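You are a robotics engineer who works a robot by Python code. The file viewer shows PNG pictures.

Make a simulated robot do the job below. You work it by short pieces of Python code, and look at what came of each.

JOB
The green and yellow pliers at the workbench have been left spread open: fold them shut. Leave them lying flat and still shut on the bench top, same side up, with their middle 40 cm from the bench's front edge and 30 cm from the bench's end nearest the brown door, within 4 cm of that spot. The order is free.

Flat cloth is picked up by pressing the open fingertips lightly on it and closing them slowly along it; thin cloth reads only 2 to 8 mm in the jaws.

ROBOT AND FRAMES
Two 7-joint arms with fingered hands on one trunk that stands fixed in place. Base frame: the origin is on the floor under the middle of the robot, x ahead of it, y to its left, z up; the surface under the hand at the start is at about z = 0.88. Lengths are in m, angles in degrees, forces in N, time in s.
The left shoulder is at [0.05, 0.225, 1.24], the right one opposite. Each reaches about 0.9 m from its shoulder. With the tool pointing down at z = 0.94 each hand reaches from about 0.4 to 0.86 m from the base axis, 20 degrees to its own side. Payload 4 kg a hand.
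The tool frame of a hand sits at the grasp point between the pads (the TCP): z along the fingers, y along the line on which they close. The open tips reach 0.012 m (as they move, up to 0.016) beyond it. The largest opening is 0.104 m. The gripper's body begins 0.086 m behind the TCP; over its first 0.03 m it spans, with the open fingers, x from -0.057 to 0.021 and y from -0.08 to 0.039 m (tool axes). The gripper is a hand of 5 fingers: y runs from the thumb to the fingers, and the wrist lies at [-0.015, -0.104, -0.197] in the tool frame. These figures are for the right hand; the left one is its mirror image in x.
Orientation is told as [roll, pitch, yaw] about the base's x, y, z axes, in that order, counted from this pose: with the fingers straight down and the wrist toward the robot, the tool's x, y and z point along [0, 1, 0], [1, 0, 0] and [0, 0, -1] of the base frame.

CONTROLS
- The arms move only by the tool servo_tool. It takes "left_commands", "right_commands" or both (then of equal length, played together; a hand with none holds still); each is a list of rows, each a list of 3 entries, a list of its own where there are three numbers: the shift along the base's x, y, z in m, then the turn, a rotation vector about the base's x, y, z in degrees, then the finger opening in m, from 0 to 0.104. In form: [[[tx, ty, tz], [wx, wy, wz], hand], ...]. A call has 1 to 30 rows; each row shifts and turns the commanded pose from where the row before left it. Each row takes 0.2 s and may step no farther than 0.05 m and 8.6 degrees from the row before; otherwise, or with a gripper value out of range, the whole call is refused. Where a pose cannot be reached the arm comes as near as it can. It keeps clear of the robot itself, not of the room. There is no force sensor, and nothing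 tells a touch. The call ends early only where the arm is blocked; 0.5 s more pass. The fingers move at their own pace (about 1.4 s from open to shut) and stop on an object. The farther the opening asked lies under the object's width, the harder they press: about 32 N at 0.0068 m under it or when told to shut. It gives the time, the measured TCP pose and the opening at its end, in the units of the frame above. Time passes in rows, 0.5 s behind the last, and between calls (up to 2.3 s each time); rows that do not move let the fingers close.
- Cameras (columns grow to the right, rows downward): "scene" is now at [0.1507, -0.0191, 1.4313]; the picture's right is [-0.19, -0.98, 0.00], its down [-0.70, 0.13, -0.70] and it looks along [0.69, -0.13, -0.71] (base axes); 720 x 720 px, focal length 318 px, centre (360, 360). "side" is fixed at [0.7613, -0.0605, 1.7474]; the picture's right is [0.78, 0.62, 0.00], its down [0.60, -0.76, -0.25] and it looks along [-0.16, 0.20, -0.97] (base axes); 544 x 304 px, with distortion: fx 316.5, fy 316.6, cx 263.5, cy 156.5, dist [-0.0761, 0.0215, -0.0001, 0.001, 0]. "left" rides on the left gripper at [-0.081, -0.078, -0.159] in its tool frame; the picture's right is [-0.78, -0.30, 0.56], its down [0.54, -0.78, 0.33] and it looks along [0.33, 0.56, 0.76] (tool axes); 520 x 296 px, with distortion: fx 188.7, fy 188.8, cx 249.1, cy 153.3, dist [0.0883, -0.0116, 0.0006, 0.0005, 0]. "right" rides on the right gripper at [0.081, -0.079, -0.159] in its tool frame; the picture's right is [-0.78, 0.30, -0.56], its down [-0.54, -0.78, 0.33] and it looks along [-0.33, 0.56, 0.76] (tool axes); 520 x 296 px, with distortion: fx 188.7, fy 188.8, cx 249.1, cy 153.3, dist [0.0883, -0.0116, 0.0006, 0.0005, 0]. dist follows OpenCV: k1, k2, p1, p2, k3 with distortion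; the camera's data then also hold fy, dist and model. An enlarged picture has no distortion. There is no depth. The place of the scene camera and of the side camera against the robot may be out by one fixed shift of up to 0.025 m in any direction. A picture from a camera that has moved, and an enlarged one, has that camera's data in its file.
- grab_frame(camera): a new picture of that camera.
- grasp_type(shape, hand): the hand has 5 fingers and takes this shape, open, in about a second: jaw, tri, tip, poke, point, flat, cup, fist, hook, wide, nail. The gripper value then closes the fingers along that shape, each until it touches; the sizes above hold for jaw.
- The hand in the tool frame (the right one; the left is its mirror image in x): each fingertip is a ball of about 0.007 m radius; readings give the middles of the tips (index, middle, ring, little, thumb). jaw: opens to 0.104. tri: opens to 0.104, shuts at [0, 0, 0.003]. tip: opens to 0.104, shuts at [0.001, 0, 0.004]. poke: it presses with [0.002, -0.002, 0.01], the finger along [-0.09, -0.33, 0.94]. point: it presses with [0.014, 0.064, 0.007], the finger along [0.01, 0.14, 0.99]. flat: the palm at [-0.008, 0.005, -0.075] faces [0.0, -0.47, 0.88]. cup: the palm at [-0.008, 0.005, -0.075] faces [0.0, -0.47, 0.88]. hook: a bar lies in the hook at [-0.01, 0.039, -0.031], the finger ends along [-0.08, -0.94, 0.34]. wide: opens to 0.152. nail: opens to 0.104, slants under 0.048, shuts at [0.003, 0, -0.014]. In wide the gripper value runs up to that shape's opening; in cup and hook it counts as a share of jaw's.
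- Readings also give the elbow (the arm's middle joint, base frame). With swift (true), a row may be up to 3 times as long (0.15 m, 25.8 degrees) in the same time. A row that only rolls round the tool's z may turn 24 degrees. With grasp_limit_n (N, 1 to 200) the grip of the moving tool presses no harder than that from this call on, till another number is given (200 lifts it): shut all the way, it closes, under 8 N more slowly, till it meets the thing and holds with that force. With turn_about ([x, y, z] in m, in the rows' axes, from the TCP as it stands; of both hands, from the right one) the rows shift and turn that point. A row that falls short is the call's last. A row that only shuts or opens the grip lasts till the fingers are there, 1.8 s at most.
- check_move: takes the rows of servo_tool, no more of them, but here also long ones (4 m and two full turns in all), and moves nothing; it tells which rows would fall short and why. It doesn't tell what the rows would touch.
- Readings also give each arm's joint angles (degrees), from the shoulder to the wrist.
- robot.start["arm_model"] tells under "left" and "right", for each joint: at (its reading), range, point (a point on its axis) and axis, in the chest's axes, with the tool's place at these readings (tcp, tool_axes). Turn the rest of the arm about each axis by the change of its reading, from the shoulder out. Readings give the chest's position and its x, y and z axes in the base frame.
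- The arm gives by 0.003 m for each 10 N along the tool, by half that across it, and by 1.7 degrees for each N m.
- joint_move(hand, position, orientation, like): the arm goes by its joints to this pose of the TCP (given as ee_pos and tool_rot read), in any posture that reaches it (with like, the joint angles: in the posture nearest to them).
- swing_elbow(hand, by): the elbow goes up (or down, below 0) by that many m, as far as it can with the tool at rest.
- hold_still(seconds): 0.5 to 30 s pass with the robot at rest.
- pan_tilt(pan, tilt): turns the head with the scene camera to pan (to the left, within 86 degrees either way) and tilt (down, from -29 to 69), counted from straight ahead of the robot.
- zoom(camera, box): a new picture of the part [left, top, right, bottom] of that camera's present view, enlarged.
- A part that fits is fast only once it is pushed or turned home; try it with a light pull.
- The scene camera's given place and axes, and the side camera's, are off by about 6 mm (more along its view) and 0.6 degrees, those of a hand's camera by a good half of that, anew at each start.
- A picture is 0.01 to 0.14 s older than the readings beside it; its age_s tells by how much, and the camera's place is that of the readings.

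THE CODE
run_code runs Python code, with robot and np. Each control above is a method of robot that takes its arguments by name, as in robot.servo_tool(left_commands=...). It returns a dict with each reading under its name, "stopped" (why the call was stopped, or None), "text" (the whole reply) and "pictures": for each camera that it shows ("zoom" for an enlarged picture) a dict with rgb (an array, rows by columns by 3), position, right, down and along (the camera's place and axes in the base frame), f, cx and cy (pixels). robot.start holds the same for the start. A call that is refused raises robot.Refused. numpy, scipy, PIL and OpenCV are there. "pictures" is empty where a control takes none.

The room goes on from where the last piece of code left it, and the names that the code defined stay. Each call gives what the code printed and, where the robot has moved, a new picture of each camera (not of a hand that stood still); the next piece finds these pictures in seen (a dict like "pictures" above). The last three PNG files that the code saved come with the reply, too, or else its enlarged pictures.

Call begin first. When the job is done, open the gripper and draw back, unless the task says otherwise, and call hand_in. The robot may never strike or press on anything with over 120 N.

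Request:
begin()

```text
The code runs in /workdir/runs/start0.
t: 0.0
left_ee_pos: [0.551, 0.3233, 1.1248]
left_tool_rot: [0.0, 0.0, 9.3]
left_finger_gap: 0.1038
left_shape: jaw
left_fingertips: [[-0.006, 0.0579, 0.0027], [0.0108, 0.0586, 0.0043], [0.0282, 0.0601, 0.0003], [0.0428, 0.0561, -0.0194], [0.0003, -0.0597, 0.002]]
left_joint angles: [67.3, 61.0, -46.9, 111.7, 58.2, -91.7, 48.2]
left_elbow: [0.2252, 0.5239, 1.1813]
right_ee_pos: [0.5312, -0.1537, 1.077]
right_tool_rot: [0.0, 0.0, 9.2]
right_finger_gap: 0.1035
right_shape: jaw
right_fingertips: [[0.0063, 0.058, 0.0037], [-0.0107, 0.0597, 0.0038], [-0.0279, 0.0587, 0.0005], [-0.0432, 0.0567, -0.0187], [-0.0003, -0.0595, 0.0015]]
right_joint angles: [66.0, 44.1, -54.7, 117.9, 52.0, -91.4, 50.9]
right_elbow: [0.296, -0.4579, 1.1459]
chest position: [-0.001, 0.0005, 1.2398]
chest axes: [[1.0, 0.0, 0.0], [0.0, 1.0, 0.0], [0.0, 0.0, 1.0]]
head pan, tilt: [-10.7, 45.5]
at 0 s; pictures: scene, right, left, side
```

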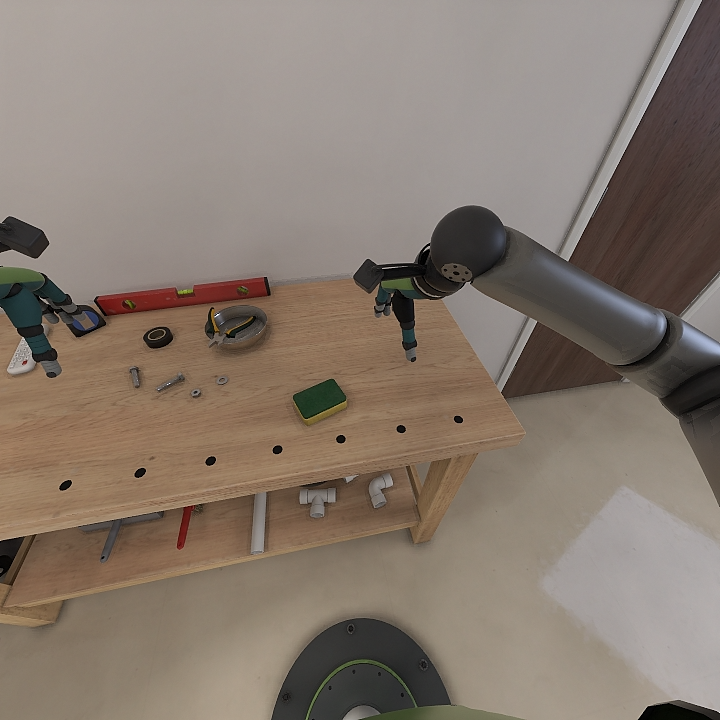

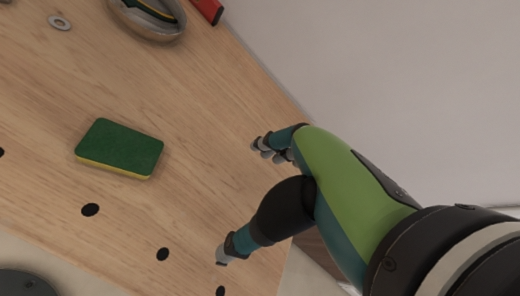

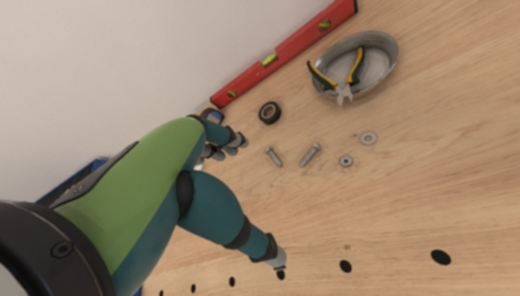

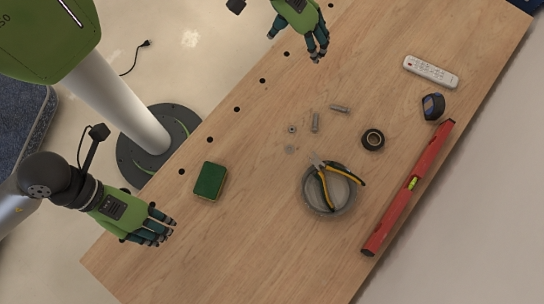

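```python
from PIL import Image
import cv2
print(robot.start.keys())
for k,v in robot.start['pictures'].items():
    print(k, {a:(b if a!='rgb' else b.shape) for a,b in v.items()})
z1=robot.zoom(camera='scene',box=[180,270,300,390])
z2=robot.zoom(camera='side',box=[280,130,390,240])
z3=robot.zoom(camera='left',box=[290,10,410,130])
print(robot.start['arm_model'])
```

```text
dict_keys(['stopped', 'text', 't', 'left_ee_pos', 'left_tool_rot', 'left_finger_gap', 'left_shape', 'left_fingertips', 'left_joint angles', 'left_elbow', 'right_ee_pos', 'right_tool_rot', 'right_finger_gap', 'right_shape', 'right_fingertips', 'right_joint angles', 'right_elbow', 'chest position', 'chest axes', 'head pan, tilt', 'pictures', 'arm_model'])
scene {'position': array([ 0.1507, -0.0191,  1.4313]), 'right': array([-0.186 , -0.9825,  0.    ]), 'down': array([-0.7011,  0.1327, -0.7006]), 'along': array([ 0.6884, -0.1303, -0.7135]), 'f': 317.7, 'cx': 360.0, 'cy': 360.0, 'age_s': 0.018, 'rgb': (720, 720, 3)}
right {'position': array([ 0.442 , -0.0841,  1.2343]), 'right': array([ 0.4163, -0.719 ,  0.5565]), 'down': array([-0.6821, -0.6517, -0.3318]), 'along': array([ 0.6013, -0.2414, -0.7618]), 'f': 188.7, 'cx': 249.1, 'cy': 153.3, 'fy': 188.8, 'dist': array([ 0.0883, -0.0116,  0.0006,  0.0005,  0.    ]), 'model': 'radial', 'age_s': 0.046, 'rgb': (296, 520, 3)}
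left {'position': array([0.4857, 0.2302, 1.2835]), 'right': array([-0.1666, -0.8133, -0.5575]), 'down': array([-0.8531,  0.4024, -0.3322]), 'along': array([ 0.4945,  0.4202, -0.7608]), 'f': 188.7, 'cx': 249.1, 'cy': 153.3, 'fy': 188.8, 'dist': array([ 0.0883, -0.0116,  0.0006,  0.0005,  0.    ]), 'model': 'radial', 'age_s': 0.038, 'rgb': (296, 520, 3)}
side {'position': array([ 0.7613, -0.0605,  1.7474]), 'right': array([0.7831, 0.6219, 0.    ]), 'down': array([ 0.6017, -0.7576, -0.253 ]), 'along': array([-0.1573,  0.1981, -0.9675]), 'f': 316.5, 'cx': 263.5, 'cy': 156.5, 'fy': 316.6, 'dist': array([-0.0761,  0.0215, -0.0001,  0.001 ,  0.    ]), 'model': 'radial', 'age_s': 0.098, 'rgb': (304, 544, 3)}
{'left': {'at': [67.28, 60.99, -46.93, 111.67, 58.24, -91.72, 48.16], 'range': [[-66.0, 170.0], [-23.0, 147.0], [-147.0, 147.0], [2.0, 144.0], [-164.0, 164.0], [-115.0, 115.0], [-172.0, 172.0]], 'point': [[0.05, 0.155, 0.0], [0.05, 0.225, 0.0], [0.097, 0.3168, -0.0197], [0.2237, 0.524, -0.0579], [0.3045, 0.4688, -0.0136], [0.4453, 0.3224, 0.0818], [0.478, 0.3277, 0.0379]], 'axis': [[0.0, -1.0, 0.0], [0.3862, 0.0, 0.9224], [-0.4474, -0.8745, 0.1873], [0.2688, -0.3312, -0.9045], [-0.6275, 0.6522, -0.4253], [-0.4798, -0.7541, -0.4485], [-0.5941, -0.0969, 0.7986]], 'slides': [False, False, False, False, False, False, False], 'tcp': [0.5509, 0.3244, -0.1154], 'tool_axes': [[-0.1609, 0.987, 0.0001], [0.987, 0.1609, 0.0001], [0.0001, 0.0001, -1.0]]}, 'right': {'at': [66.03, 44.07, -54.68, 117.93, 51.98, -91.41, 50.88], 'range': [[-66.0, 170.0], [-23.0, 147.0], [-147.0, 147.0], [2.0, 144.0], [-164.0, 164.0], [-115.0, 115.0], [-172.0, 172.0]], 'point': [[0.05, -0.155, 0.0], [0.05, -0.225, 0.0], [0.1189, -0.298, -0.0306], [0.2948, -0.4567, -0.0962], [0.3513, -0.3744, -0.0564], [0.4317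, -0.1851, 0.0333], [0.4644, -0.1798, -0.0106]], 'axis': [[0.0, -1.0, 0.0], [-0.4063, 0.0, -0.9138], [0.6565, -0.6956, -0.2919], [-0.036, -0.4154, 0.9089], [0.3582, 0.8438, 0.3997], [0.7128, -0.5236, 0.4666], [0.594, 0.097, -0.7986]], 'slides': [False, False, False, False, False, False, False], 'tcp': [0.5324, -0.1534, -0.1639], 'tool_axes': [[-0.1604, 0.987, 0.0006], [0.987, 0.1604, 0.0001], [0.0, 0.0006, -1.0]]}}
at 0 s; pictures: 002_zoom.png, 003_zoom.png, 004_zoom.png
```

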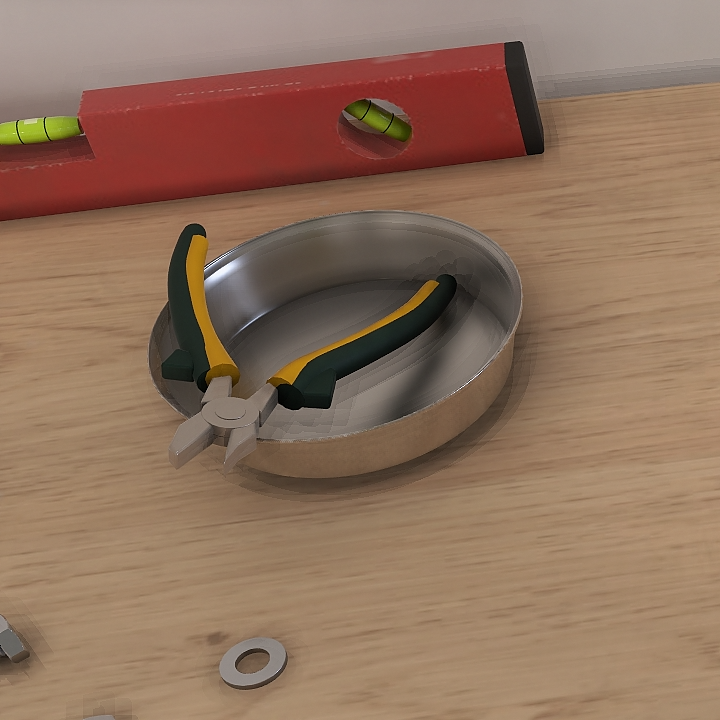

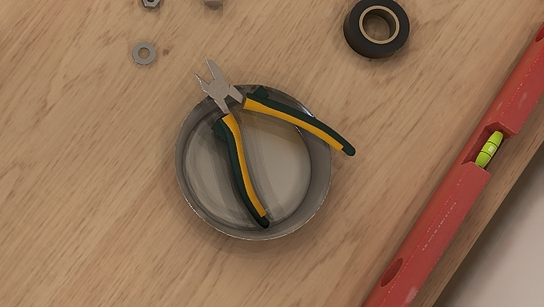

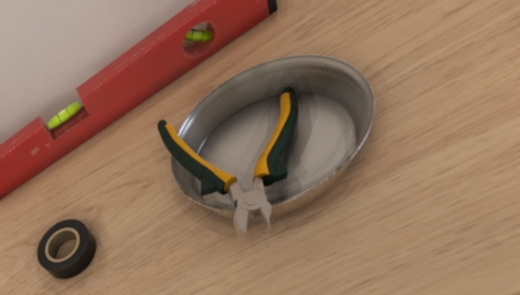

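```python
def ray(p,u,v):
    fx=p['f']; fy=p.get('fy',fx)
    if 'dist' in p and p['dist'] is not None:
        K=np.array([[fx,0,p['cx']],[0,fy,p['cy']],[0,0,1.]])
        xy=cv2.undistortPointsIter(np.array([[[u,v]]],float),K,np.array(p['dist'],float),None,None,(cv2.TERM_CRITERIA_COUNT|cv2.TERM_CRITERIA_EPS,100,1e-9))[0,0]
    else:
        xy=np.array([(u-p['cx'])/fx,(v-p['cy'])/fy])
    d=xy[0]*np.array(p['right'])+xy[1]*np.array(p['down'])+np.array(p['along'])
    return np.array(p['position'],float),d/np.linalg.norm(d)
def onz(p,u,v,z):
    o,d=ray(p,u,v); return o+d*(z-o[2])/d[2]
def tri(obs):
    A=np.zeros((3,3));b=np.zeros(3);R=[]
    for p,u,v in obs:
        o,d=ray(p,u,v);M=np.eye(3)-np.outer(d,d);A+=M;b+=M@o;R.append((o,M))
    x=np.linalg.solve(A,b)
    return x,[round(float(np.linalg.norm(M@(x-o))),4) for o,M in R]
def proj(p,X):
    X=np.atleast_2d(X)-np.array(p['position'])
    c=np.stack([X@p['right'],X@p['down'],X@p['along']],1)
    fx=p['f']; fy=p.get('fy',fx)
    K=np.array([[fx,0,p['cx']],[0,fy,p['cy']],[0,0,1.]])
    d=np.array(p['dist'],float) if 'dist' in p and p['dist'] is not None else np.zeros(5)
    return cv2.projectPoints(c,np.zeros(3),np.zeros(3),K,d)[0][:,0]
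np.set_printoptions(precision=4,suppress=True)
Z1,Z2,Z3=[z['pictures']['zoom'] for z in (z1,z2,z3)]
for Z in (Z1,Z2,Z3): print({a:(b if a!='rgb' else b.shape) for a,b in Z.items()})
pts={'washer':[(253,662),(144,54),None],
'pivot':[(230,411),(219,91),(251,199)],
'tipL':[(194,226),(353,152),(162,122)],
'tipR':[(450,278),(266,225),(290,89)],
'jawL':[(174,462),(208,59),(240,232)],
'jawR':[(226,470),(195,74),(269,227)],
'tape':[None,(378,24),(63,244)]}
for k,v in pts.items():
    print(k,tri([(Z,*q) for Z,q in zip((Z1,Z2,Z3),v) if q]))
S=robot.start['pictures']
for q in [(525,433),(0,532),(440,275),(280,285),(458,419),(401,429),(65,485)]:
    print(q,onz(S['scene'],*q,0.88))
for q in [(80,260),(120,302),(535,18),(350,302),(181,171),(286,54)]:
    print(q,onz(S['side'],*q,0.88))
```

```text
{'position': array([ 0.1507, -0.0191,  1.4313]), 'right': array([-0.186 , -0.9825,  0.    ]), 'down': array([-0.7011,  0.1327, -0.7006]), 'along': array([ 0.6884, -0.1303, -0.7135]), 'f': 1906.2, 'cx': 1080.0, 'cy': 540.0, 'age_s': 0.018, 'rgb': (720, 720, 3)}
{'position': array([ 0.7613, -0.0605,  1.7474]), 'right': array([0.7831, 0.6219, 0.    ]), 'down': array([ 0.6017, -0.7576, -0.253 ]), 'along': array([-0.1573,  0.1981, -0.9675]), 'f': 871.0, 'cx': 72.5, 'cy': 73.7, 'age_s': 0.098, 'rgb': (307, 544, 3)}
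{'position': array([0.4857, 0.2302, 1.2835]), 'right': array([-0.1666, -0.8133, -0.5575]), 'down': array([-0.8531,  0.4024, -0.3322]), 'along': array([ 0.4945,  0.4202, -0.7608]), 'f': 485.3, 'cx': 13.5, 'cy': 352.1, 'age_s': 0.038, 'rgb': (295, 520, 3)}
washer (array([0.6649, 0.187 , 0.8912]), [0.0101, 0.0101])
pivot (array([0.7471, 0.19  , 0.9378]), [0.0116, 0.0109, 0.0061])
tipL (array([0.8817, 0.2218, 0.9313]), [0.0126, 0.01, 0.0068])
tipR (array([0.8596, 0.1193, 0.9053]), [0.0123, 0.0096, 0.0079])
jawL (array([0.7206, 0.2075, 0.9401]), [0.01, 0.01, 0.0045])
jawR (array([0.7185, 0.1895, 0.9341]), [0.0111, 0.0102, 0.0057])
tape (array([0.8368, 0.3572, 0.8899]), [0.0039, 0.0039])
(525, 433) [ 0.4222 -0.4037  0.88  ]
(0, 532) [0.4128 0.5131 0.88  ]
(440, 275) [ 1.0196 -0.4521  0.88  ]
(280, 285) [1.0567 0.0672 0.88  ]
(458, 419) [ 0.478  -0.2862  0.88  ]
(401, 429) [ 0.4769 -0.1645  0.88  ]
(65, 485) [0.4769 0.4458 0.88  ]
(80, 260) [ 0.4123 -0.4155  0.88  ]
(120, 302) [ 0.571  -0.4212  0.88  ]
(535, 18) [1.0404 1.0729 0.88  ]
(350, 302) [ 1.0354 -0.0477  0.88  ]
(181, 171) [ 0.4646 -0.0604  0.88  ]
(286, 54) [0.4696 0.4196 0.88  ]
at 0 s; pictures: none, as the robot has not moved
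```

```python
r=robot.pan_tilt(pan=40,tilt=35)
Image.fromarray(r['pictures']['scene']['rgb']).save('a.png') if r['pictures'] else print('none')
r=robot.pan_tilt(pan=-55,tilt=25)
Image.fromarray(r['pictures']['scene']['rgb']).save('b.png')
r=robot.pan_tilt(pan=5,tilt=45)
print(r['text'])
```

```text
none
Traceback (most recent call last):
  File "code3", line 4, in <module>
    Image.fromarray(r['pictures']['scene']['rgb']).save('b.png')
                    ~~~~~~~~~~~~~^^^^^^^^^
KeyError: 'scene'
at 4 s; pictures: scene, side
```

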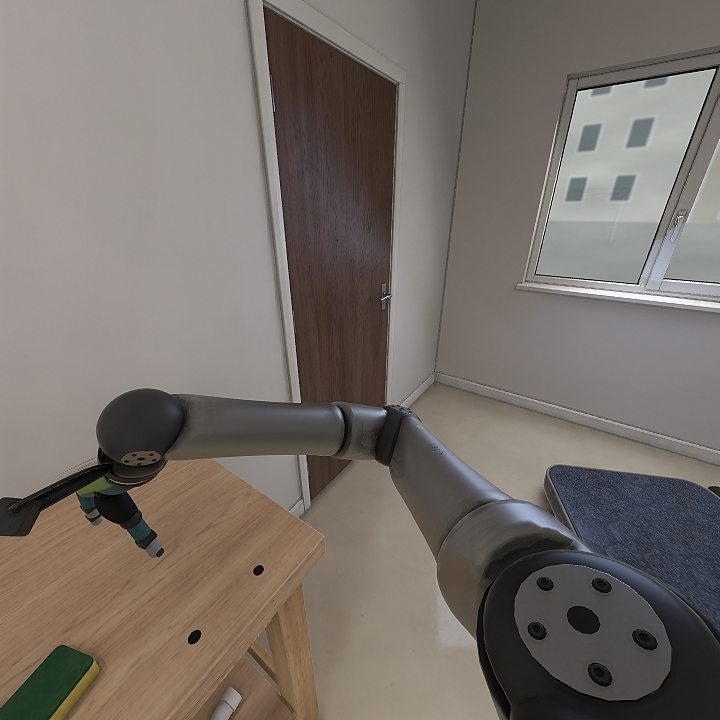

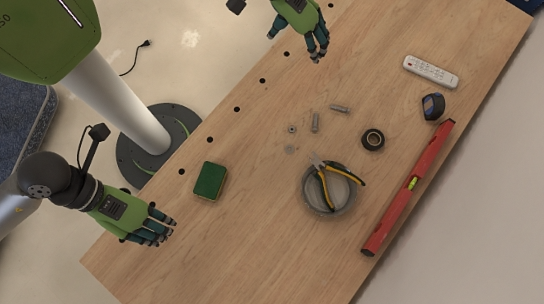

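```python
def grab(c): 
    r=robot.grab_frame(camera=c); return r['pictures'][c]
def zoom(c,box):
    return robot.zoom(camera=c,box=[int(b) for b in box])['pictures']['zoom']
r=robot.pan_tilt(pan=50,tilt=35)
Image.fromarray(grab('scene')['rgb']).save('a.png')
r=robot.pan_tilt(pan=5,tilt=45)
print(r['text'])
```

```text
t: 7.4
left_ee_pos: [0.5511, 0.3233, 1.1248]
left_tool_rot: [0.0, 0.0, 9.3]
left_finger_gap: 0.1038
left_shape: jaw
left_fingertips: [[-0.006, 0.0579, 0.0027], [0.0108, 0.0586, 0.0043], [0.0282, 0.0601, 0.0003], [0.0428, 0.0561, -0.0194], [0.0003, -0.0597, 0.002]]
left_joint angles: [67.3, 61.0, -46.9, 111.7, 58.2, -91.7, 48.2]
left_elbow: [0.2252, 0.5239, 1.1813]
right_ee_pos: [0.5312, -0.1537, 1.077]
right_tool_rot: [0.0, 0.0, 9.2]
right_finger_gap: 0.1035
right_shape: jaw
right_fingertips: [[0.0063, 0.058, 0.0037], [-0.0107, 0.0597, 0.0038], [-0.0279, 0.0587, 0.0005], [-0.0432, 0.0567, -0.0187], [-0.0003, -0.0595, 0.0015]]
right_joint angles: [66.0, 44.1, -54.7, 117.9, 52.0, -91.4, 50.9]
right_elbow: [0.296, -0.4579, 1.1459]
chest position: [-0.001, 0.0005, 1.2398]
chest axes: [[1.0, 0.0, 0.0], [0.0, 1.0, 0.0], [0.0, 0.0, 1.0]]
head pan, tilt: [5.0, 44.9]
at 7 s; pictures: scene, side, a.png
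```

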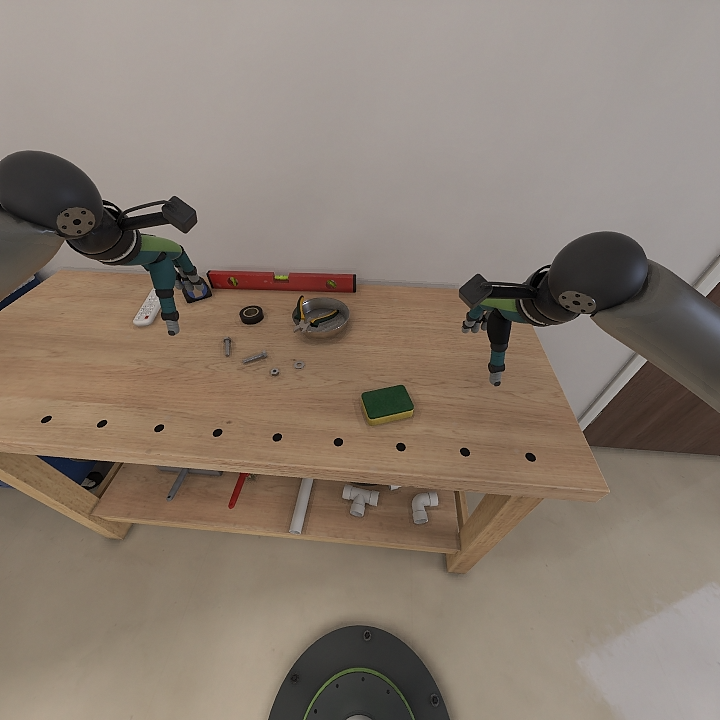

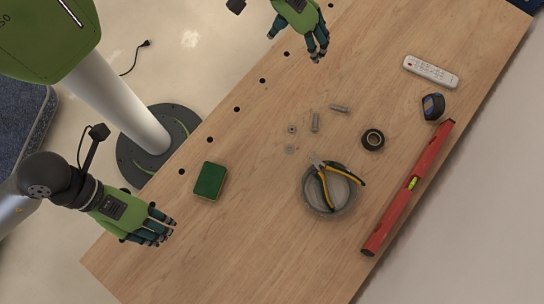

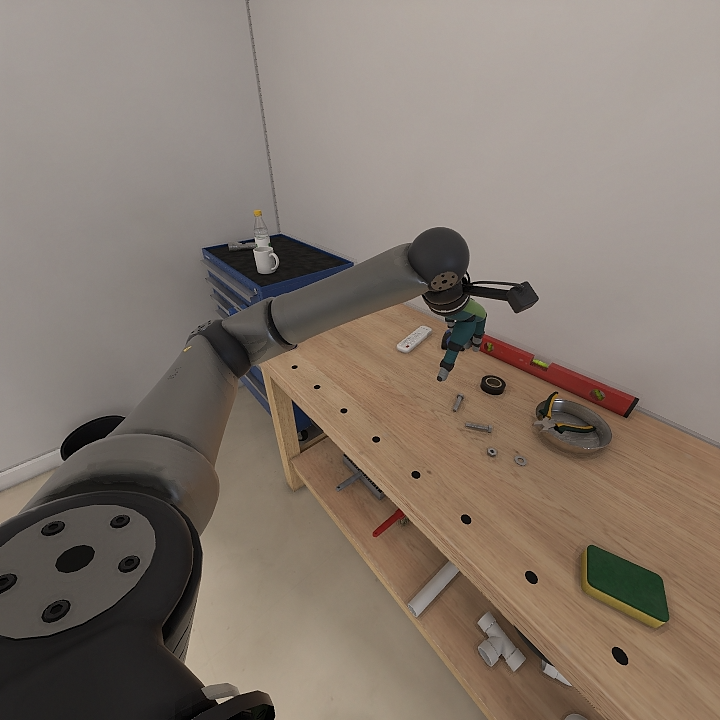

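```python
from scipy.spatial.transform import Rotation as Rot
R0=np.array([[0,1,0],[1,0,0],[0,0,-1.]]).T
def Rof(rpy): return Rot.from_euler('xyz',rpy,degrees=True).as_matrix()@R0
def rpyof(R): return Rot.from_matrix(R@R0.T).as_euler('xyz',degrees=True)
ST={'r':r}
GAP={'left':0.104,'right':0.104}
def pose(h):
    r=ST['r']; return np.array(r[h+'_ee_pos']),Rof(r[h+'_tool_rot'])
def rows_to(h,p,R=None,gap=None,step=0.03,astep=6.,frm=None):
    p0,Rc=pose(h) if frm is None else frm
    if R is None: R=Rc
    if p is None: p=p0
    d=np.array(p)-p0; w=Rot.from_matrix(R@Rc.T).as_rotvec(degrees=True)
    n=max(1,int(np.ceil(max(np.linalg.norm(d)/step,np.linalg.norm(w)/astep))))
    g=GAP[h] if gap is None else gap
    return [[(d/n).tolist(),(w/n).tolist(),float(g)] for i in range(n)]
def show(h):
    r=ST['r']; print(h,'pos',r[h+'_ee_pos'],'rot',r[h+'_tool_rot'],'gap',r[h+'_finger_gap'],'q',r[h+'_joint angles'],'elbow',r[h+'_elbow'],'stopped',r['stopped'])
def play(h,rows,**kw):
    for i in range(0,len(rows),30):
        r=robot.servo_tool(**{h+'_commands':rows[i:i+30]},**kw); ST['r']=r
        if r['stopped']: break
    GAP[h]=rows[-1][2]
    show(h); return r
def move(h,p,R=None,gap=None,step=0.03,astep=6.,**kw):
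    return play(h,rows_to(h,p,R,gap,step,astep),**kw)
def check(h,p,R):
    rows=rows_to(h,p,R,step=10,astep=170)
    r=robot.check_move(**{h+'_commands':rows}); return r['text']
print(check('left',[0.70,0.28,1.05],Rof([0,0,0])))
print(check('left',[0.80,0.21,0.93],Rot.from_euler('y',-30,degrees=True).as_matrix()@Rof([0,0,-85])))
print(check('right',[0.81,-0.11,0.89],Rof([0,0,0])))
print(check('right',[0.81,-0.11,0.89],Rof([0,-15,0])))
```

```text
every row is in reach
left fingertips at the last pose, as now bent (base frame): [[0.758, 0.275, 1.047], [0.759, 0.292, 1.046], [0.76, 0.309, 1.05], [0.757, 0.324, 1.069], [0.641, 0.281, 1.048]]
every row is in reach
left fingertips at the last pose, as now bent (base frame): [[0.8, 0.153, 0.927], [0.816, 0.153, 0.934], [0.828, 0.154, 0.946], [0.832, 0.158, 0.97], [0.796, 0.27, 0.925]]
every row is in reach
right fingertips at the last pose, as now bent (base frame): [[0.869, -0.104, 0.886], [0.87, -0.121, 0.885], [0.87, -0.138, 0.889], [0.868, -0.153, 0.908], [0.752, -0.11, 0.887]]
every row is in reach
right fingertips at the last pose, as now bent (base frame): [[0.868, -0.104, 0.901], [0.869, -0.121, 0.901], [0.868, -0.138, 0.904], [0.861, -0.153, 0.922], [0.755, -0.11, 0.872]]
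at 7 s; pictures: scene, side
```

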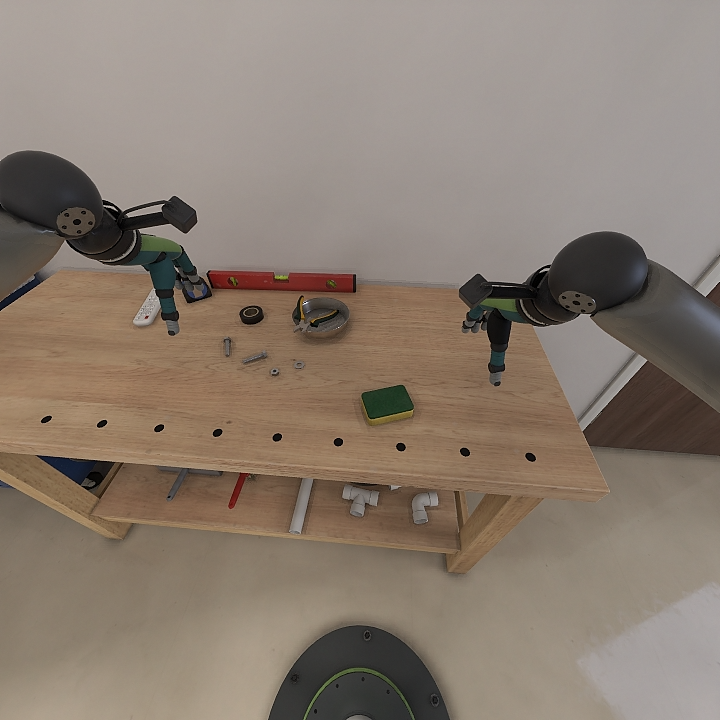

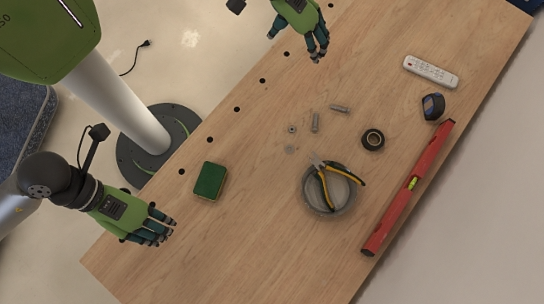

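```python
def zoom_at(c,X,half,p=None):
    p=grab(c) if p is None else p
    u,v=proj(p,X)[0]; H,W=p['rgb'].shape[:2]
    hw=half; hh=half*H/W
    u=np.clip(u,hw,W-hw); v=np.clip(v,hh,H-hh)
    return zoom(c,[u-hw,v-hh,u+hw,v+hh])
def save(p,name,s=2):
    im=Image.fromarray(p['rgb']); im.resize((im.width*s,im.height*s),Image.LANCZOS).save(name)
move('left',[0.72,0.31,1.04],Rof([0,0,0]))
PC=np.array([0.80,0.17,0.92])
LA=grab('left'); LAz=zoom_at('left',PC,110,LA); save(LAz,'a.png')
```

```text
left pos [0.7194, 0.3109, 1.0416] rot [-0.2, 0.2, 0.2] gap 0.1037 q [69.1, 39.4, -52.1, 71.8, 51.9, -72.9, 23.7] elbow [0.3177, 0.4351, 1.1513] stopped None
at 9 s; pictures: scene, left, side, a.png
```

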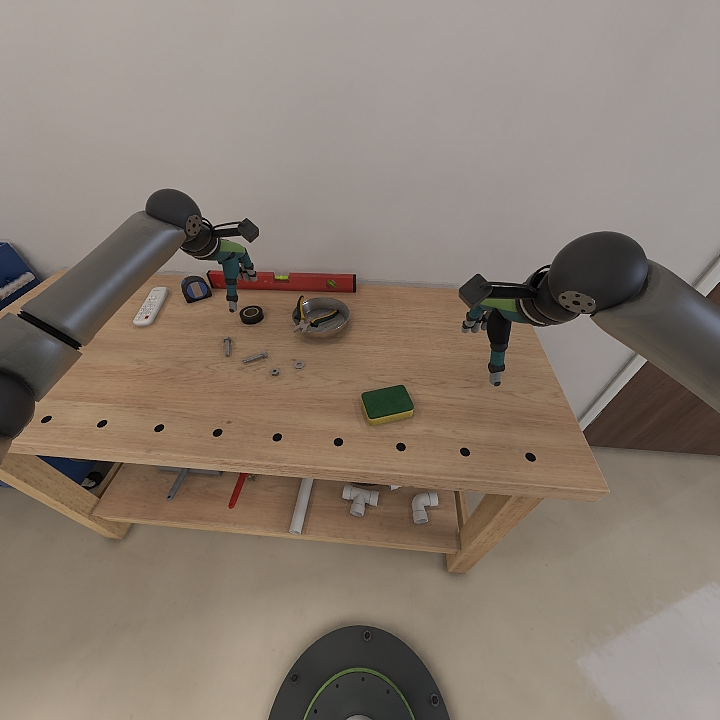

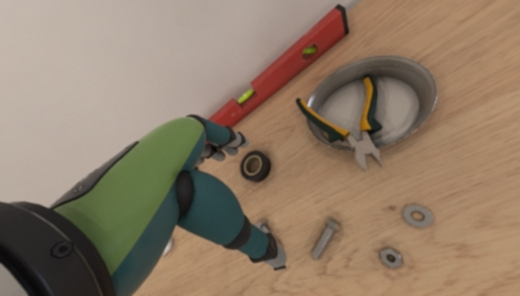

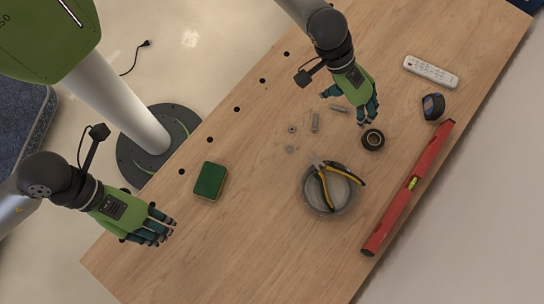

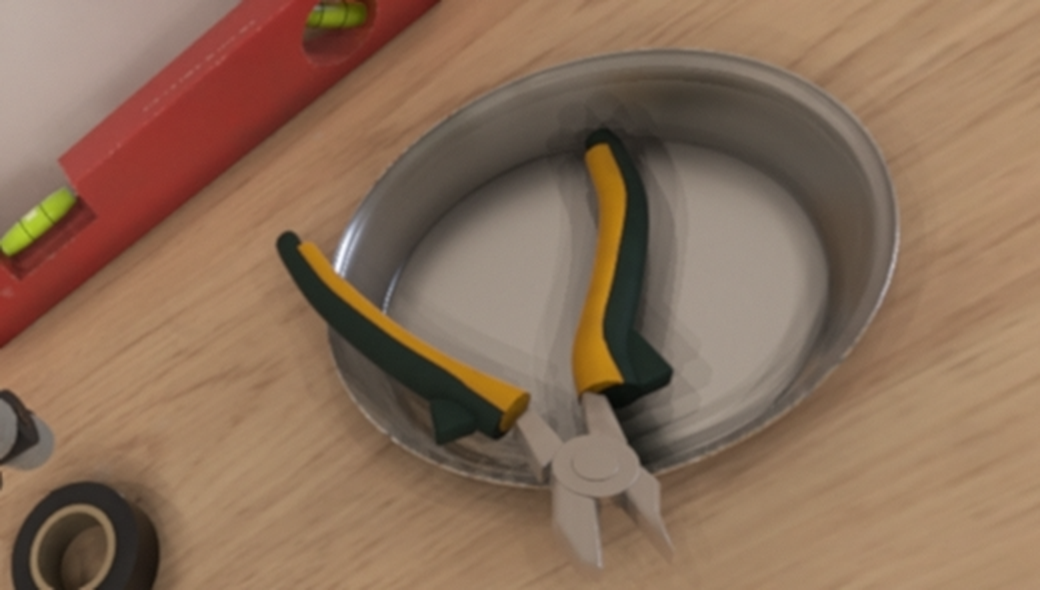

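```python
def Ry(a): return Rot.from_euler('y',a,degrees=True).as_matrix()
def Rz(a): return Rot.from_euler('z',a,degrees=True).as_matrix()
def Rx(a): return Rot.from_euler('x',a,degrees=True).as_matrix()
Rg=Ry(-30)@Rof([0,0,-85])
print(check('left',[0.76,0.24,1.04],Rg))
move('left',[0.76,0.24,1.04],Rg)
LB=grab('left'); LBz=zoom_at('left',PC,110,LB); save(LBz,'a.png')
```

```text
every row is in reach
left fingertips at the last pose, as now bent (base frame): [[0.761, 0.182, 1.035], [0.776, 0.182, 1.043], [0.788, 0.183, 1.055], [0.792, 0.187, 1.079], [0.757, 0.299, 1.034]]
left pos [0.7601, 0.2402, 1.0381] rot [30.2, -2.4, -85.9] gap 0.1037 q [70.9, 31.0, -48.9, 51.9, 90.6, -66.5, -87.8] elbow [0.3485, 0.3919, 1.1514] stopped None
at 13 s; pictures: scene, left, side, a.png
```

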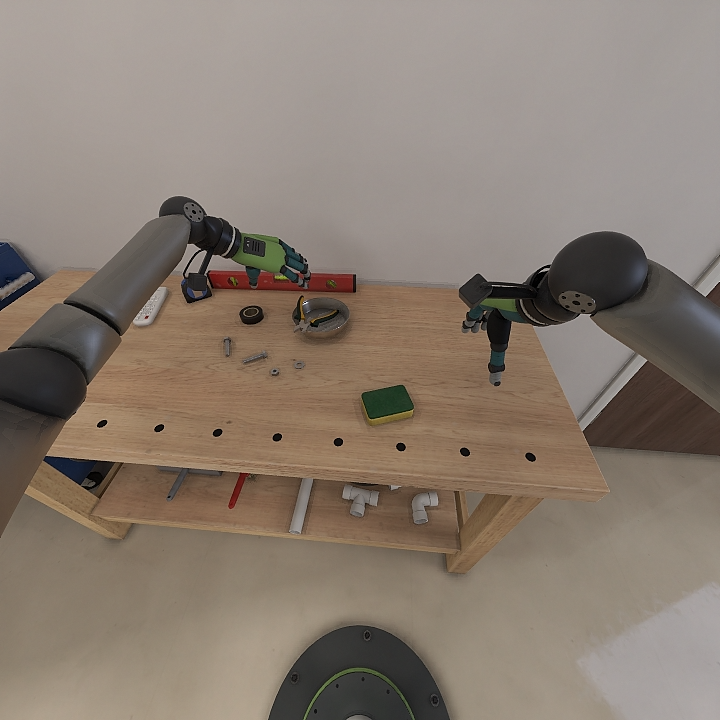

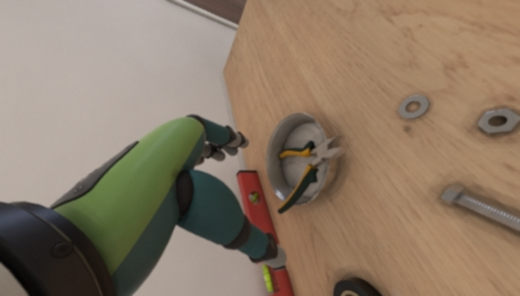

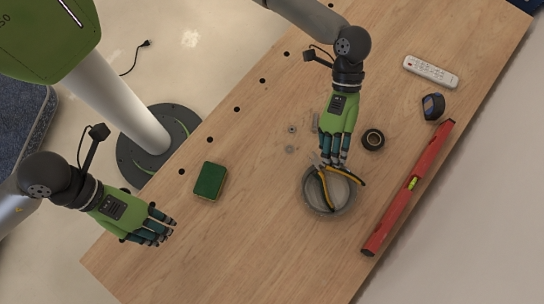

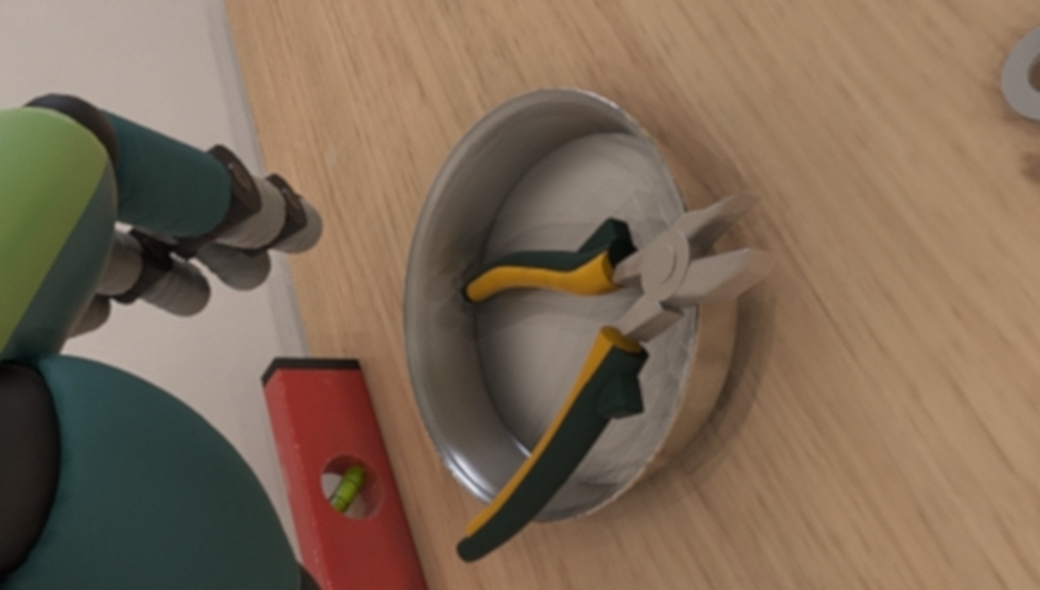

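```python
from scipy.optimize import least_squares
def blob(p,u,v,r=12):
    g=p['rgb'].astype(float).sum(2); H,W=g.shape
    u0,v0=max(0,u-r),max(0,v-r); w=g[v0:v+r+1,u0:u+r+1]
    bg=np.median(w) if r>=9 else np.percentile(w,70); m=np.clip((bg*0.85-w)/(bg*0.85-w.min()),0,1)
    m=np.clip(m*1.3,0,1)
    yy,xx=np.mgrid[0:w.shape[0],0:w.shape[1]]
    return (u0+(m*xx).sum()/m.sum(),v0+(m*yy).sum()/m.sum())
OBS=[]
def add(name,cam,p,uv): OBS.append((name,cam,p,uv))
for i,q in enumerate([(458,419),(401,429),(341,439),(277,450),(210,461),(140,472),(65,485)]): add('h%d'%i,'scene',S['scene'],blob(S['scene'],*q,10))
for i,q in zip([2,3,4,5,6],[(181,171),(209,139),(236,109),(262,81),(286,54)]): add('h%d'%i,'side',S['side'],blob(S['side'],*q,6))
for i,q in zip([4,5],[(441,257),(346,266)]): add('h%d'%i,'left',S['left'],blob(S['left'],*q,16))
for i,q in zip([2,1],[(90,210),(163,254)]): add('h%d'%i,'right',S['right'],blob(S['right'],*q,15))
for o in OBS: print(o[0],o[1],np.round(o[3],1),onz(o[2],*o[3],0.88))
add('washer','scene',Z1,(253,662));add('washer','side',Z2,(144,54));add('washer','left',S['left'],(368,138));add('washer','left',LA,(418,215));add('washer','left',LB,(414,106));add('washer','right',S['right'],(59,22))
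F={'pivot':[(230,411),(219,91),(251,199),(596,460),(664,263)],
'tipL':[(195,233),(350,151),(163,126),(289,245),(470,548)],
'tipR':[(446,283),(264,222),(289,93),(599,140),(472,291)],
'jawL':[(174,462),(208,59),(243,234),(598,566),(770,255)],
'jawR':[(226,470),(195,74),(270,228),(673,557),(755,197)]}
for k,v in F.items():
    add(k,'scene',Z1,v[0]);add(k,'side',Z2,v[1]);add(k,'left',Z3,v[2]);add(k,'left',LAz,np.array(v[3])/2-.25);add(k,'left',LBz,np.array(v[4])/2-.25)
CAMS=['scene','side','left','right']
def corr(p,cam,x):
    # translation in base for fixed cams, in camera axes for hand cams; rotation in camera axes
    A=np.stack([p['right'],p['down'],p['along']],1)
    q=dict(p); t=x[:3] if cam in('scene','side') else A@x[:3]
    q['position']=np.array(p['position'])+t
    A2=A@Rot.from_rotvec(x[3:6]).as_matrix(); q['right'],q['down'],q['along']=A2.T
    return q
def BA():
    names=sorted(set(o[0] for o in OBS))
    X0=[]
    for n in names:
        ob=[(o[2],*o[3]) for o in OBS if o[0]==n]
        X0.append(tri(ob)[0] if len(ob)>1 else onz(*ob[0],0.88))
    x0=np.concatenate([np.zeros(24),np.ravel(X0),[0.88]])
    def res(x):
        out=[]
        for n,c,p,uv in OBS:
            q=corr(p,c,x[6*CAMS.index(c):][:6]); X=x[24+3*names.index(n):][:3]
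            dist=np.linalg.norm(X-q['position'])
            sig=np.hypot(0.5,0.001*p['f']/dist)
            out+=list((proj(q,X)[0]-uv)/sig)
        for i,c in enumerate(CAMS):
            out+=list(x[6*i:6*i+3]/(0.015 if i<2 else 0.0025))+list(x[6*i+3:6*i+6]/np.radians(0.5 if i<2 else 0.3))
        for j,n in enumerate(names):
            if n[0]=='h' or n.startswith('corner'): out.append((x[24+3*j+2]-x[-1])/0.0005)
            if n=='washer': out.append((x[24+3*j+2]-x[-1]-0.003)/0.001)
        return np.array(out)
    s=least_squares(res,x0,loss='soft_l1',x_scale=0.01)
    return {c:s.x[6*i:6*i+6] for i,c in enumerate(CAMS)},{n:s.x[24+3*j:][:3] for j,n in enumerate(names)},s.x[-1],s
CC,PT,ZT,s=BA()
for c in CC: print(c,CC[c][:3],np.degrees(CC[c][3:]))
for n in PT: print(n,PT[n])
print(ZT,np.sqrt(np.mean(s.fun**2)),np.abs(s.fun).max())
```

```text
h0 scene [457.9 419.1] [ 0.4779 -0.286   0.88  ]
h1 scene [400.7 428.6] [ 0.4778 -0.1642  0.88  ]
h2 scene [340.4 438.7] [ 0.4777 -0.042   0.88  ]
h3 scene [277.1 449.3] [0.4776 0.0799 0.88  ]
h4 scene [210.2 460.6] [0.4773 0.2019 0.88  ]
h5 scene [139.7 472.4] [0.4773 0.3238 0.88  ]
h6 scene [ 65.2 484.8] [0.4771 0.4457 0.88  ]
h2 side [181.2 171.2] [ 0.4654 -0.0604  0.88  ]
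h3 side [209.5 139.2] [0.4663 0.0606 0.88  ]
h4 side [236.4 108.9] [0.4671 0.1811 0.88  ]
h5 side [261.9  80.3] [0.4678 0.3014 0.88  ]
h6 side [286.2  53.5] [0.4689 0.4216 0.88  ]
h4 left [440.5 256.9] [0.4603 0.1924 0.88  ]
h5 left [345.2 265.9] [0.4618 0.3141 0.88  ]
h2 right [ 89.7 209.3] [ 0.4631 -0.0429  0.88  ]
h1 right [162.3 253.6] [ 0.4624 -0.1611  0.88  ]
scene [-0.0059 -0.0021 -0.0102] [-0.0999  0.0854  0.3103]
side [-0.0095  0.0116 -0.0082] [ 0.0795  0.4787 -0.12  ]
left [-0.0019  0.0018  0.0068] [ 0.2054 -0.0849 -0.4811]
right [ 0.0019 -0.0005 -0.0005] [0.0721 0.0839 0.0412]
h0 [ 0.4636 -0.2828  0.8795]
h1 [ 0.4641 -0.1629  0.8795]
h2 [ 0.4647 -0.0436  0.8795]
h3 [0.4654 0.0762 0.8795]
h4 [0.4658 0.1962 0.8795]
h5 [0.4667 0.3163 0.8795]
h6 [0.4672 0.4359 0.8795]
jawL [0.7183 0.2126 0.9346]
jawR [0.7159 0.1952 0.9292]
pivot [0.7452 0.1958 0.9335]
tipL [0.8766 0.2279 0.9254]
tipR [0.8549 0.1275 0.9003]
washer [0.6611 0.1946 0.8816]
0.8794919898472345 0.5685767819072499 2.7136651159385
at 13 s; pictures: none, as the robot has not moved
```

```python
def C(p,cam): return corr(p,cam,CC[cam])
rim={'Z1':(Z1,'scene',[(370,210),(470,228),(521,290),(490,362),(400,420),(300,440),(150,345),(165,392),(270,233)],1),
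'Z2':(Z2,'side',[(175,160),(195,212),(255,239),(310,217),(331,170),(295,96),(255,85),(188,118)],1),
'LA':(LAz,'left',[(660,49),(800,75),(898,220),(840,360),(720,450),(500,484),(390,440),(330,350),(380,180),(520,82)],2),
'LB':(LBz,'left',[(555,88),(640,128),(680,200),(696,330),(660,450),(560,520),(440,460),(405,320),(430,190),(490,112)],2)}
def rr(x):
    out=[]
    for k,(p,c,uvs,s) in rim.items():
        for uv in uvs:
            uv=np.array(uv)/s-(.25 if s==2 else 0)
            X=onz(C(p,c),*uv,x[2]); out.append(np.hypot(*(X[:2]-x[:2]))-x[3])
    return out
sb=least_squares(rr,[0.81,0.15,0.92,0.07]); print(sb.x,np.round(sb.fun,4)); BOWL=sb.x
from PIL import ImageDraw
def ortho(p,O,ex,ey,half,px=0.0003,grid=0.01):
    n=int(2*half/px); a=(np.arange(n)-n/2)*px
    # image up = +ex, image left = +ey
    X=O[None,None]-a[:,None,None]*ex-a[None,:,None]*ey
    uv=proj(p,X.reshape(-1,3)).reshape(n,n,2).astype(np.float32)
    im=cv2.remap(p['rgb'],uv[...,0],uv[...,1],cv2.INTER_CUBIC)
    im=Image.fromarray(im); d=ImageDraw.Draw(im,'RGBA')
    if grid:
      for k in np.arange(-int(half/grid),int(half/grid)+1):
        t=n/2-k*grid/px; al=110 if k%5==0 else 40
        d.line([(t,0),(t,n)],fill=(0,0,255,al)); d.line([(0,t),(n,t)],fill=(0,0,255,al))
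        if k%2==0:
            d.text((t+1,1),'%.2f'%(O@ey+k*grid),fill=(255,255,255,255)); d.text((1,t+1),'%.2f'%(O@ex+k*grid),fill=(255,255,255,255))
    return im
EX,EY,EZ=np.eye(3)
O=np.array([0.80,0.18,0.93])
a=ortho(C(Z2,'side'),O,EX,EY,0.11); b=ortho(C(LAz,'left'),O,EX,EY,0.11)
im=Image.new('RGB',(a.width*2,a.height)); im.paste(a,(0,0)); im.paste(b,(a.width,0)); im.save('a.png')
```

```text
[0.8103 0.1642 0.9224 0.0744] [ 0.0007 -0.0003  0.0004  0.0009  0.0018  0.0008 -0.0008 -0.0018 -0.0008
 -0.0001  0.0007 -0.0008 -0.0012 -0.0008  0.0018 -0.0009 -0.0014 -0.0008
 -0.0002 -0.0003 -0.0002  0.0005  0.0012  0.0013  0.0006 -0.0009 -0.002
 -0.0002 -0.0011 -0.0018 -0.0008  0.0007  0.0001  0.003   0.001   0.0013
  0.0004]
at 13 s; pictures: a.png
```

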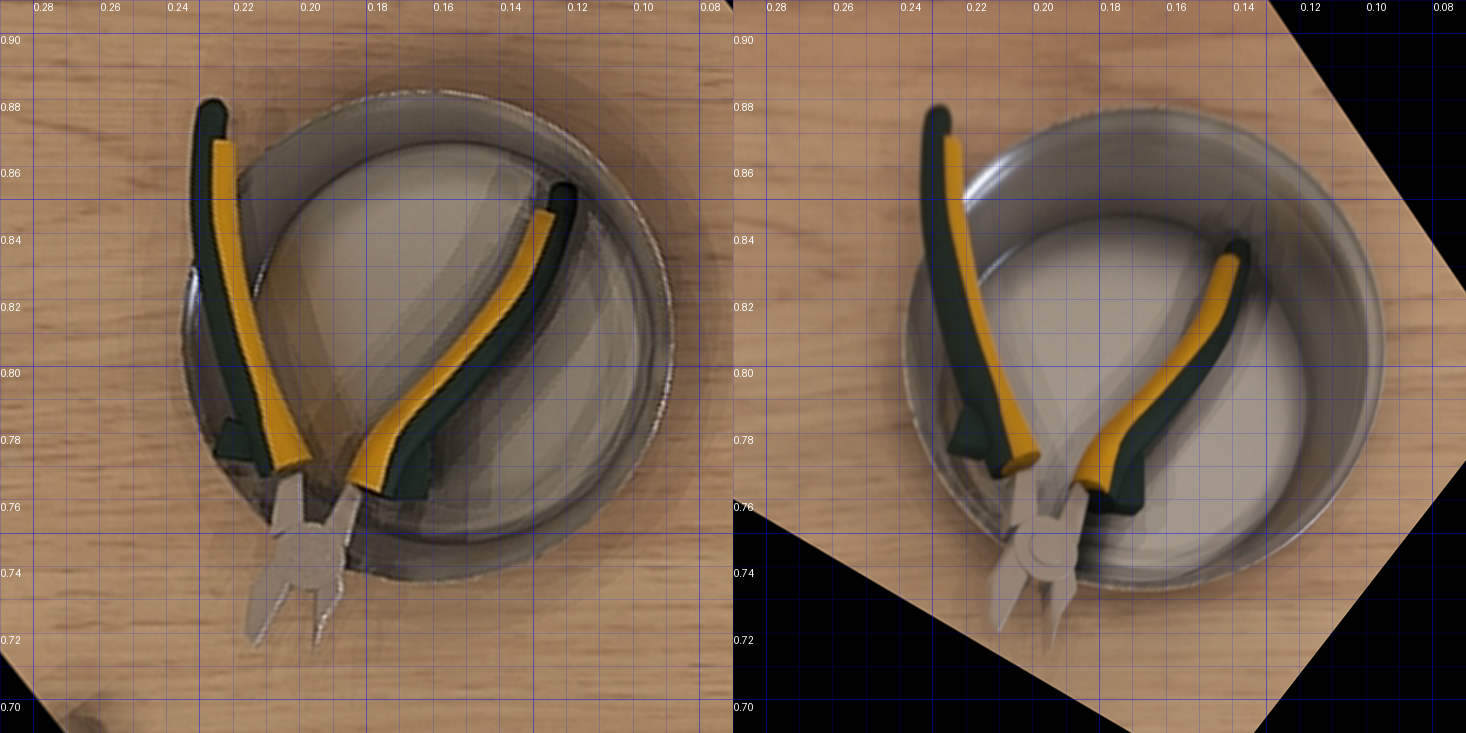

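```python
r=robot.grasp_type(shape='tri',hand='left'); ST['r']=r; print(r['left_finger_gap'],r['left_fingertips'])
for g in (0.06,0.04,0.028,0.014):
    r=play('left',[[[0,0,0],[0,0,0],g]]); print(r['left_fingertips'])
LC=grab('left'); LCz=zoom('left',[170,110,330,200]); save(LCz,'a.png')
p,R=pose('left'); T=p+np.array(r['left_fingertips'])@R.T
print(proj(LCz,T)*2); print(proj(C(LCz,'left'),T)*2)
```

```text
0.102 [[-0.0079, 0.058, 0.0033], [0.0086, 0.0591, 0.0041], [0.0248, -0.0087, -0.0513], [0.0363, -0.0088, -0.0553], [0.0003, -0.0597, 0.002]]
left pos [0.7602, 0.2401, 1.0378] rot [30.1, -2.4, -85.9] gap 0.0583 q [70.9, 31.0, -48.9, 52.0, 90.5, -66.5, -87.6] elbow [0.3452, 0.3938, 1.153] stopped None
[[-0.0092, 0.0363, 0.0037], [0.008, 0.0374, 0.004], [0.0244, -0.007, -0.0554], [0.0368, -0.0092, -0.0605], [-0.0003, -0.0369, 0.0033]]
left pos [0.7602, 0.2401, 1.0378] rot [30.1, -2.4, -85.9] gap 0.0394 q [70.9, 31.0, -48.9, 52.0, 90.5, -66.5, -87.6] elbow [0.3452, 0.3938, 1.153] stopped None
[[-0.0087, 0.0263, 0.0036], [0.0096, 0.027, 0.0034], [0.0244, -0.007, -0.0554], [0.0358, -0.0075, -0.0619], [0.0, -0.0274, 0.0017]]
left pos [0.7602, 0.2401, 1.0378] rot [30.1, -2.4, -85.8] gap 0.0273 q [70.9, 31.0, -48.9, 52.0, 90.5, -66.5, -87.6] elbow [0.3452, 0.3938, 1.153] stopped None
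[[-0.008, 0.0167, 0.0029], [0.0098, 0.0175, 0.0032], [0.0241, -0.0071, -0.0568], [0.0362, -0.0079, -0.0628], [-0.0013, -0.0154, 0.0007]]
left pos [0.7602, 0.2401, 1.0377] rot [30.1, -2.4, -85.9] gap 0.0126 q [70.9, 31.0, -49.0, 52.0, 90.5, -66.5, -87.6] elbow [0.3452, 0.3938, 1.153] stopped None
[[-0.0089, 0.0119, 0.0038], [0.0094, 0.0121, 0.0034], [0.0256, -0.0066, -0.0553], [0.0362, -0.0079, -0.0628], [0.0004, -0.0103, 0.0022]]
[[571.1373 425.8956]
 [481.3024 479.2489]
 [151.4698 570.7367]
 [ 46.2372 610.1275]
 [563.6579 577.0887]]
[[586.0608 424.5858]
 [492.2127 479.2105]
 [149.9644 570.5451]
 [ 39.4294 610.8241]
 [577.8267 581.1997]]
at 19 s; pictures: scene, left, side, a.png
```

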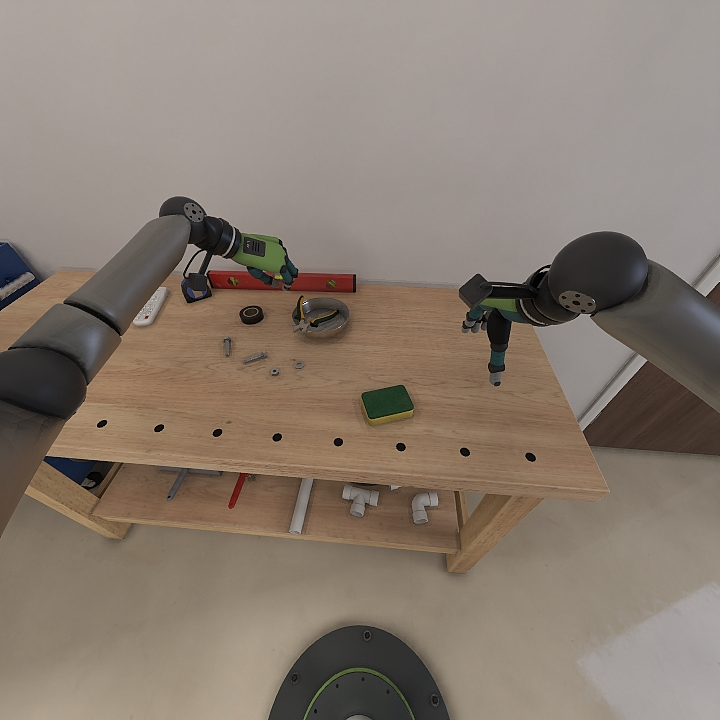

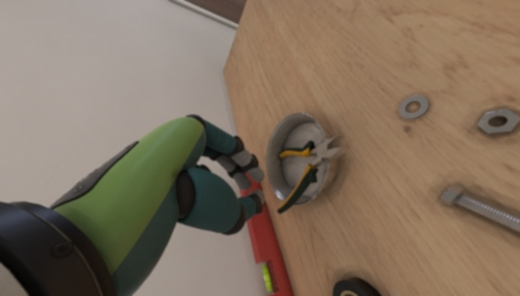

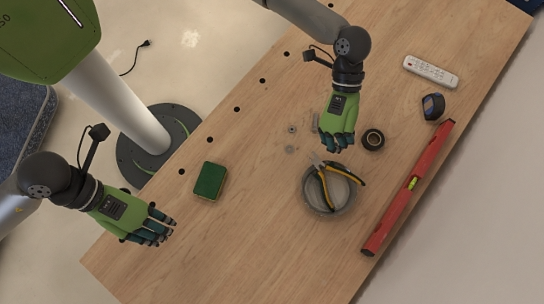

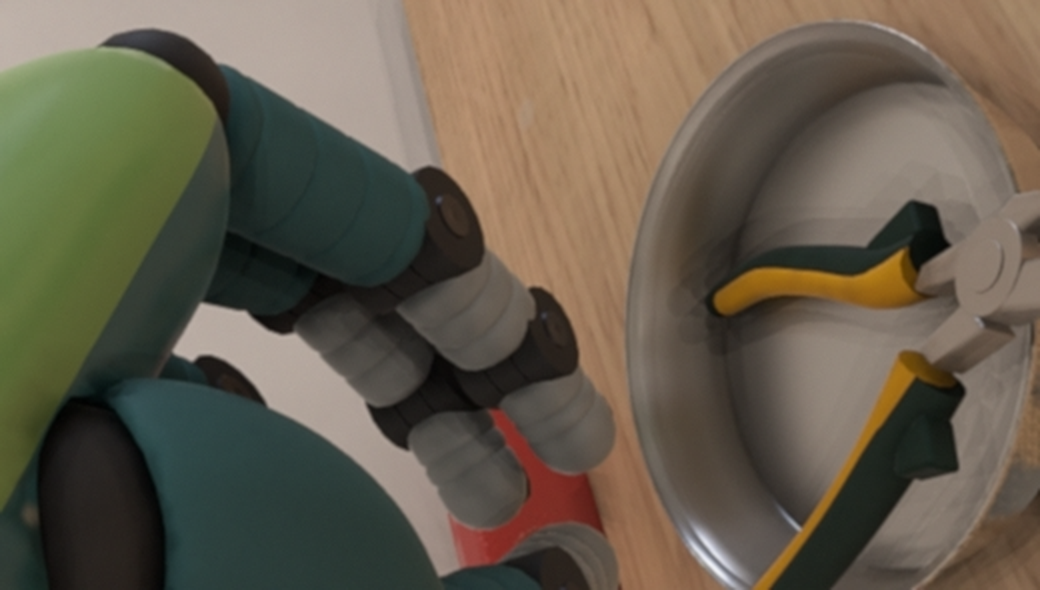

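```python
r=play('left',[[[0,0,0],[0,0,0],0.04]]*4); r=robot.hold_still(seconds=0.5); ST['r']=r; print(r['left_fingertips'])
def tips(h):
    p,R=pose(h); return p+np.array(ST['r'][h+'_fingertips'])@R.T
def mark(p,cam,X,name,s=1,rad=0.007):
    im=Image.fromarray(p['rgb']); im=im.resize((im.width*s,im.height*s),Image.LANCZOS); d=ImageDraw.Draw(im)
    q=C(p,cam)
    for x in np.atleast_2d(X):
        u,v=proj(q,x)[0]*s+(s-1)/2; rr_=rad*q['f']*s/((x-q['position'])@q['along'])
        d.ellipse([u-rr_,v-rr_,u+rr_,v+rr_],outline=(255,0,255))
    im.save(name)
T1=tips('left')
a1=zoom_at('scene',T1[0],45); mark(a1,'scene',T1[[0,1,4]],'a.png')
a2=zoom_at('side',T1[0],45); mark(a2,'side',T1[[0,1,4]],'b.png',2)
a3=zoom('left',[170,135,330,225]); mark(a3,'left',T1[[0,1,4]],'c.png',2)
print(proj(C(a1,'scene'),T1[[0,1,4]]),proj(C(a2,'side'),T1[[0,1,4]])*2,proj(C(a3,'left'),T1[[0,1,4]])*2)
```

```text
left pos [0.7602, 0.2401, 1.0378] rot [30.1, -2.4, -85.9] gap 0.0398 q [70.9, 31.0, -48.9, 52.0, 90.5, -66.5, -87.6] elbow [0.3452, 0.3938, 1.153] stopped None
[[-0.0086, 0.0275, 0.0038], [0.0096, 0.0271, 0.004], [0.0251, -0.0061, -0.0546], [0.0358, -0.0086, -0.0618], [0.0003, -0.0279, 0.0031]]
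[[344.9043 320.2708]
 [346.2448 262.6228]
 [152.2492 297.3399]] [[527.3776 384.5478]
 [610.2476 413.4893]
 [707.8706 177.1471]] [[552.953  181.7773]
 [467.5356 240.2555]
 [621.2126 535.8059]]
at 21 s; pictures: scene, left, side, a.png, b.png, c.png
```

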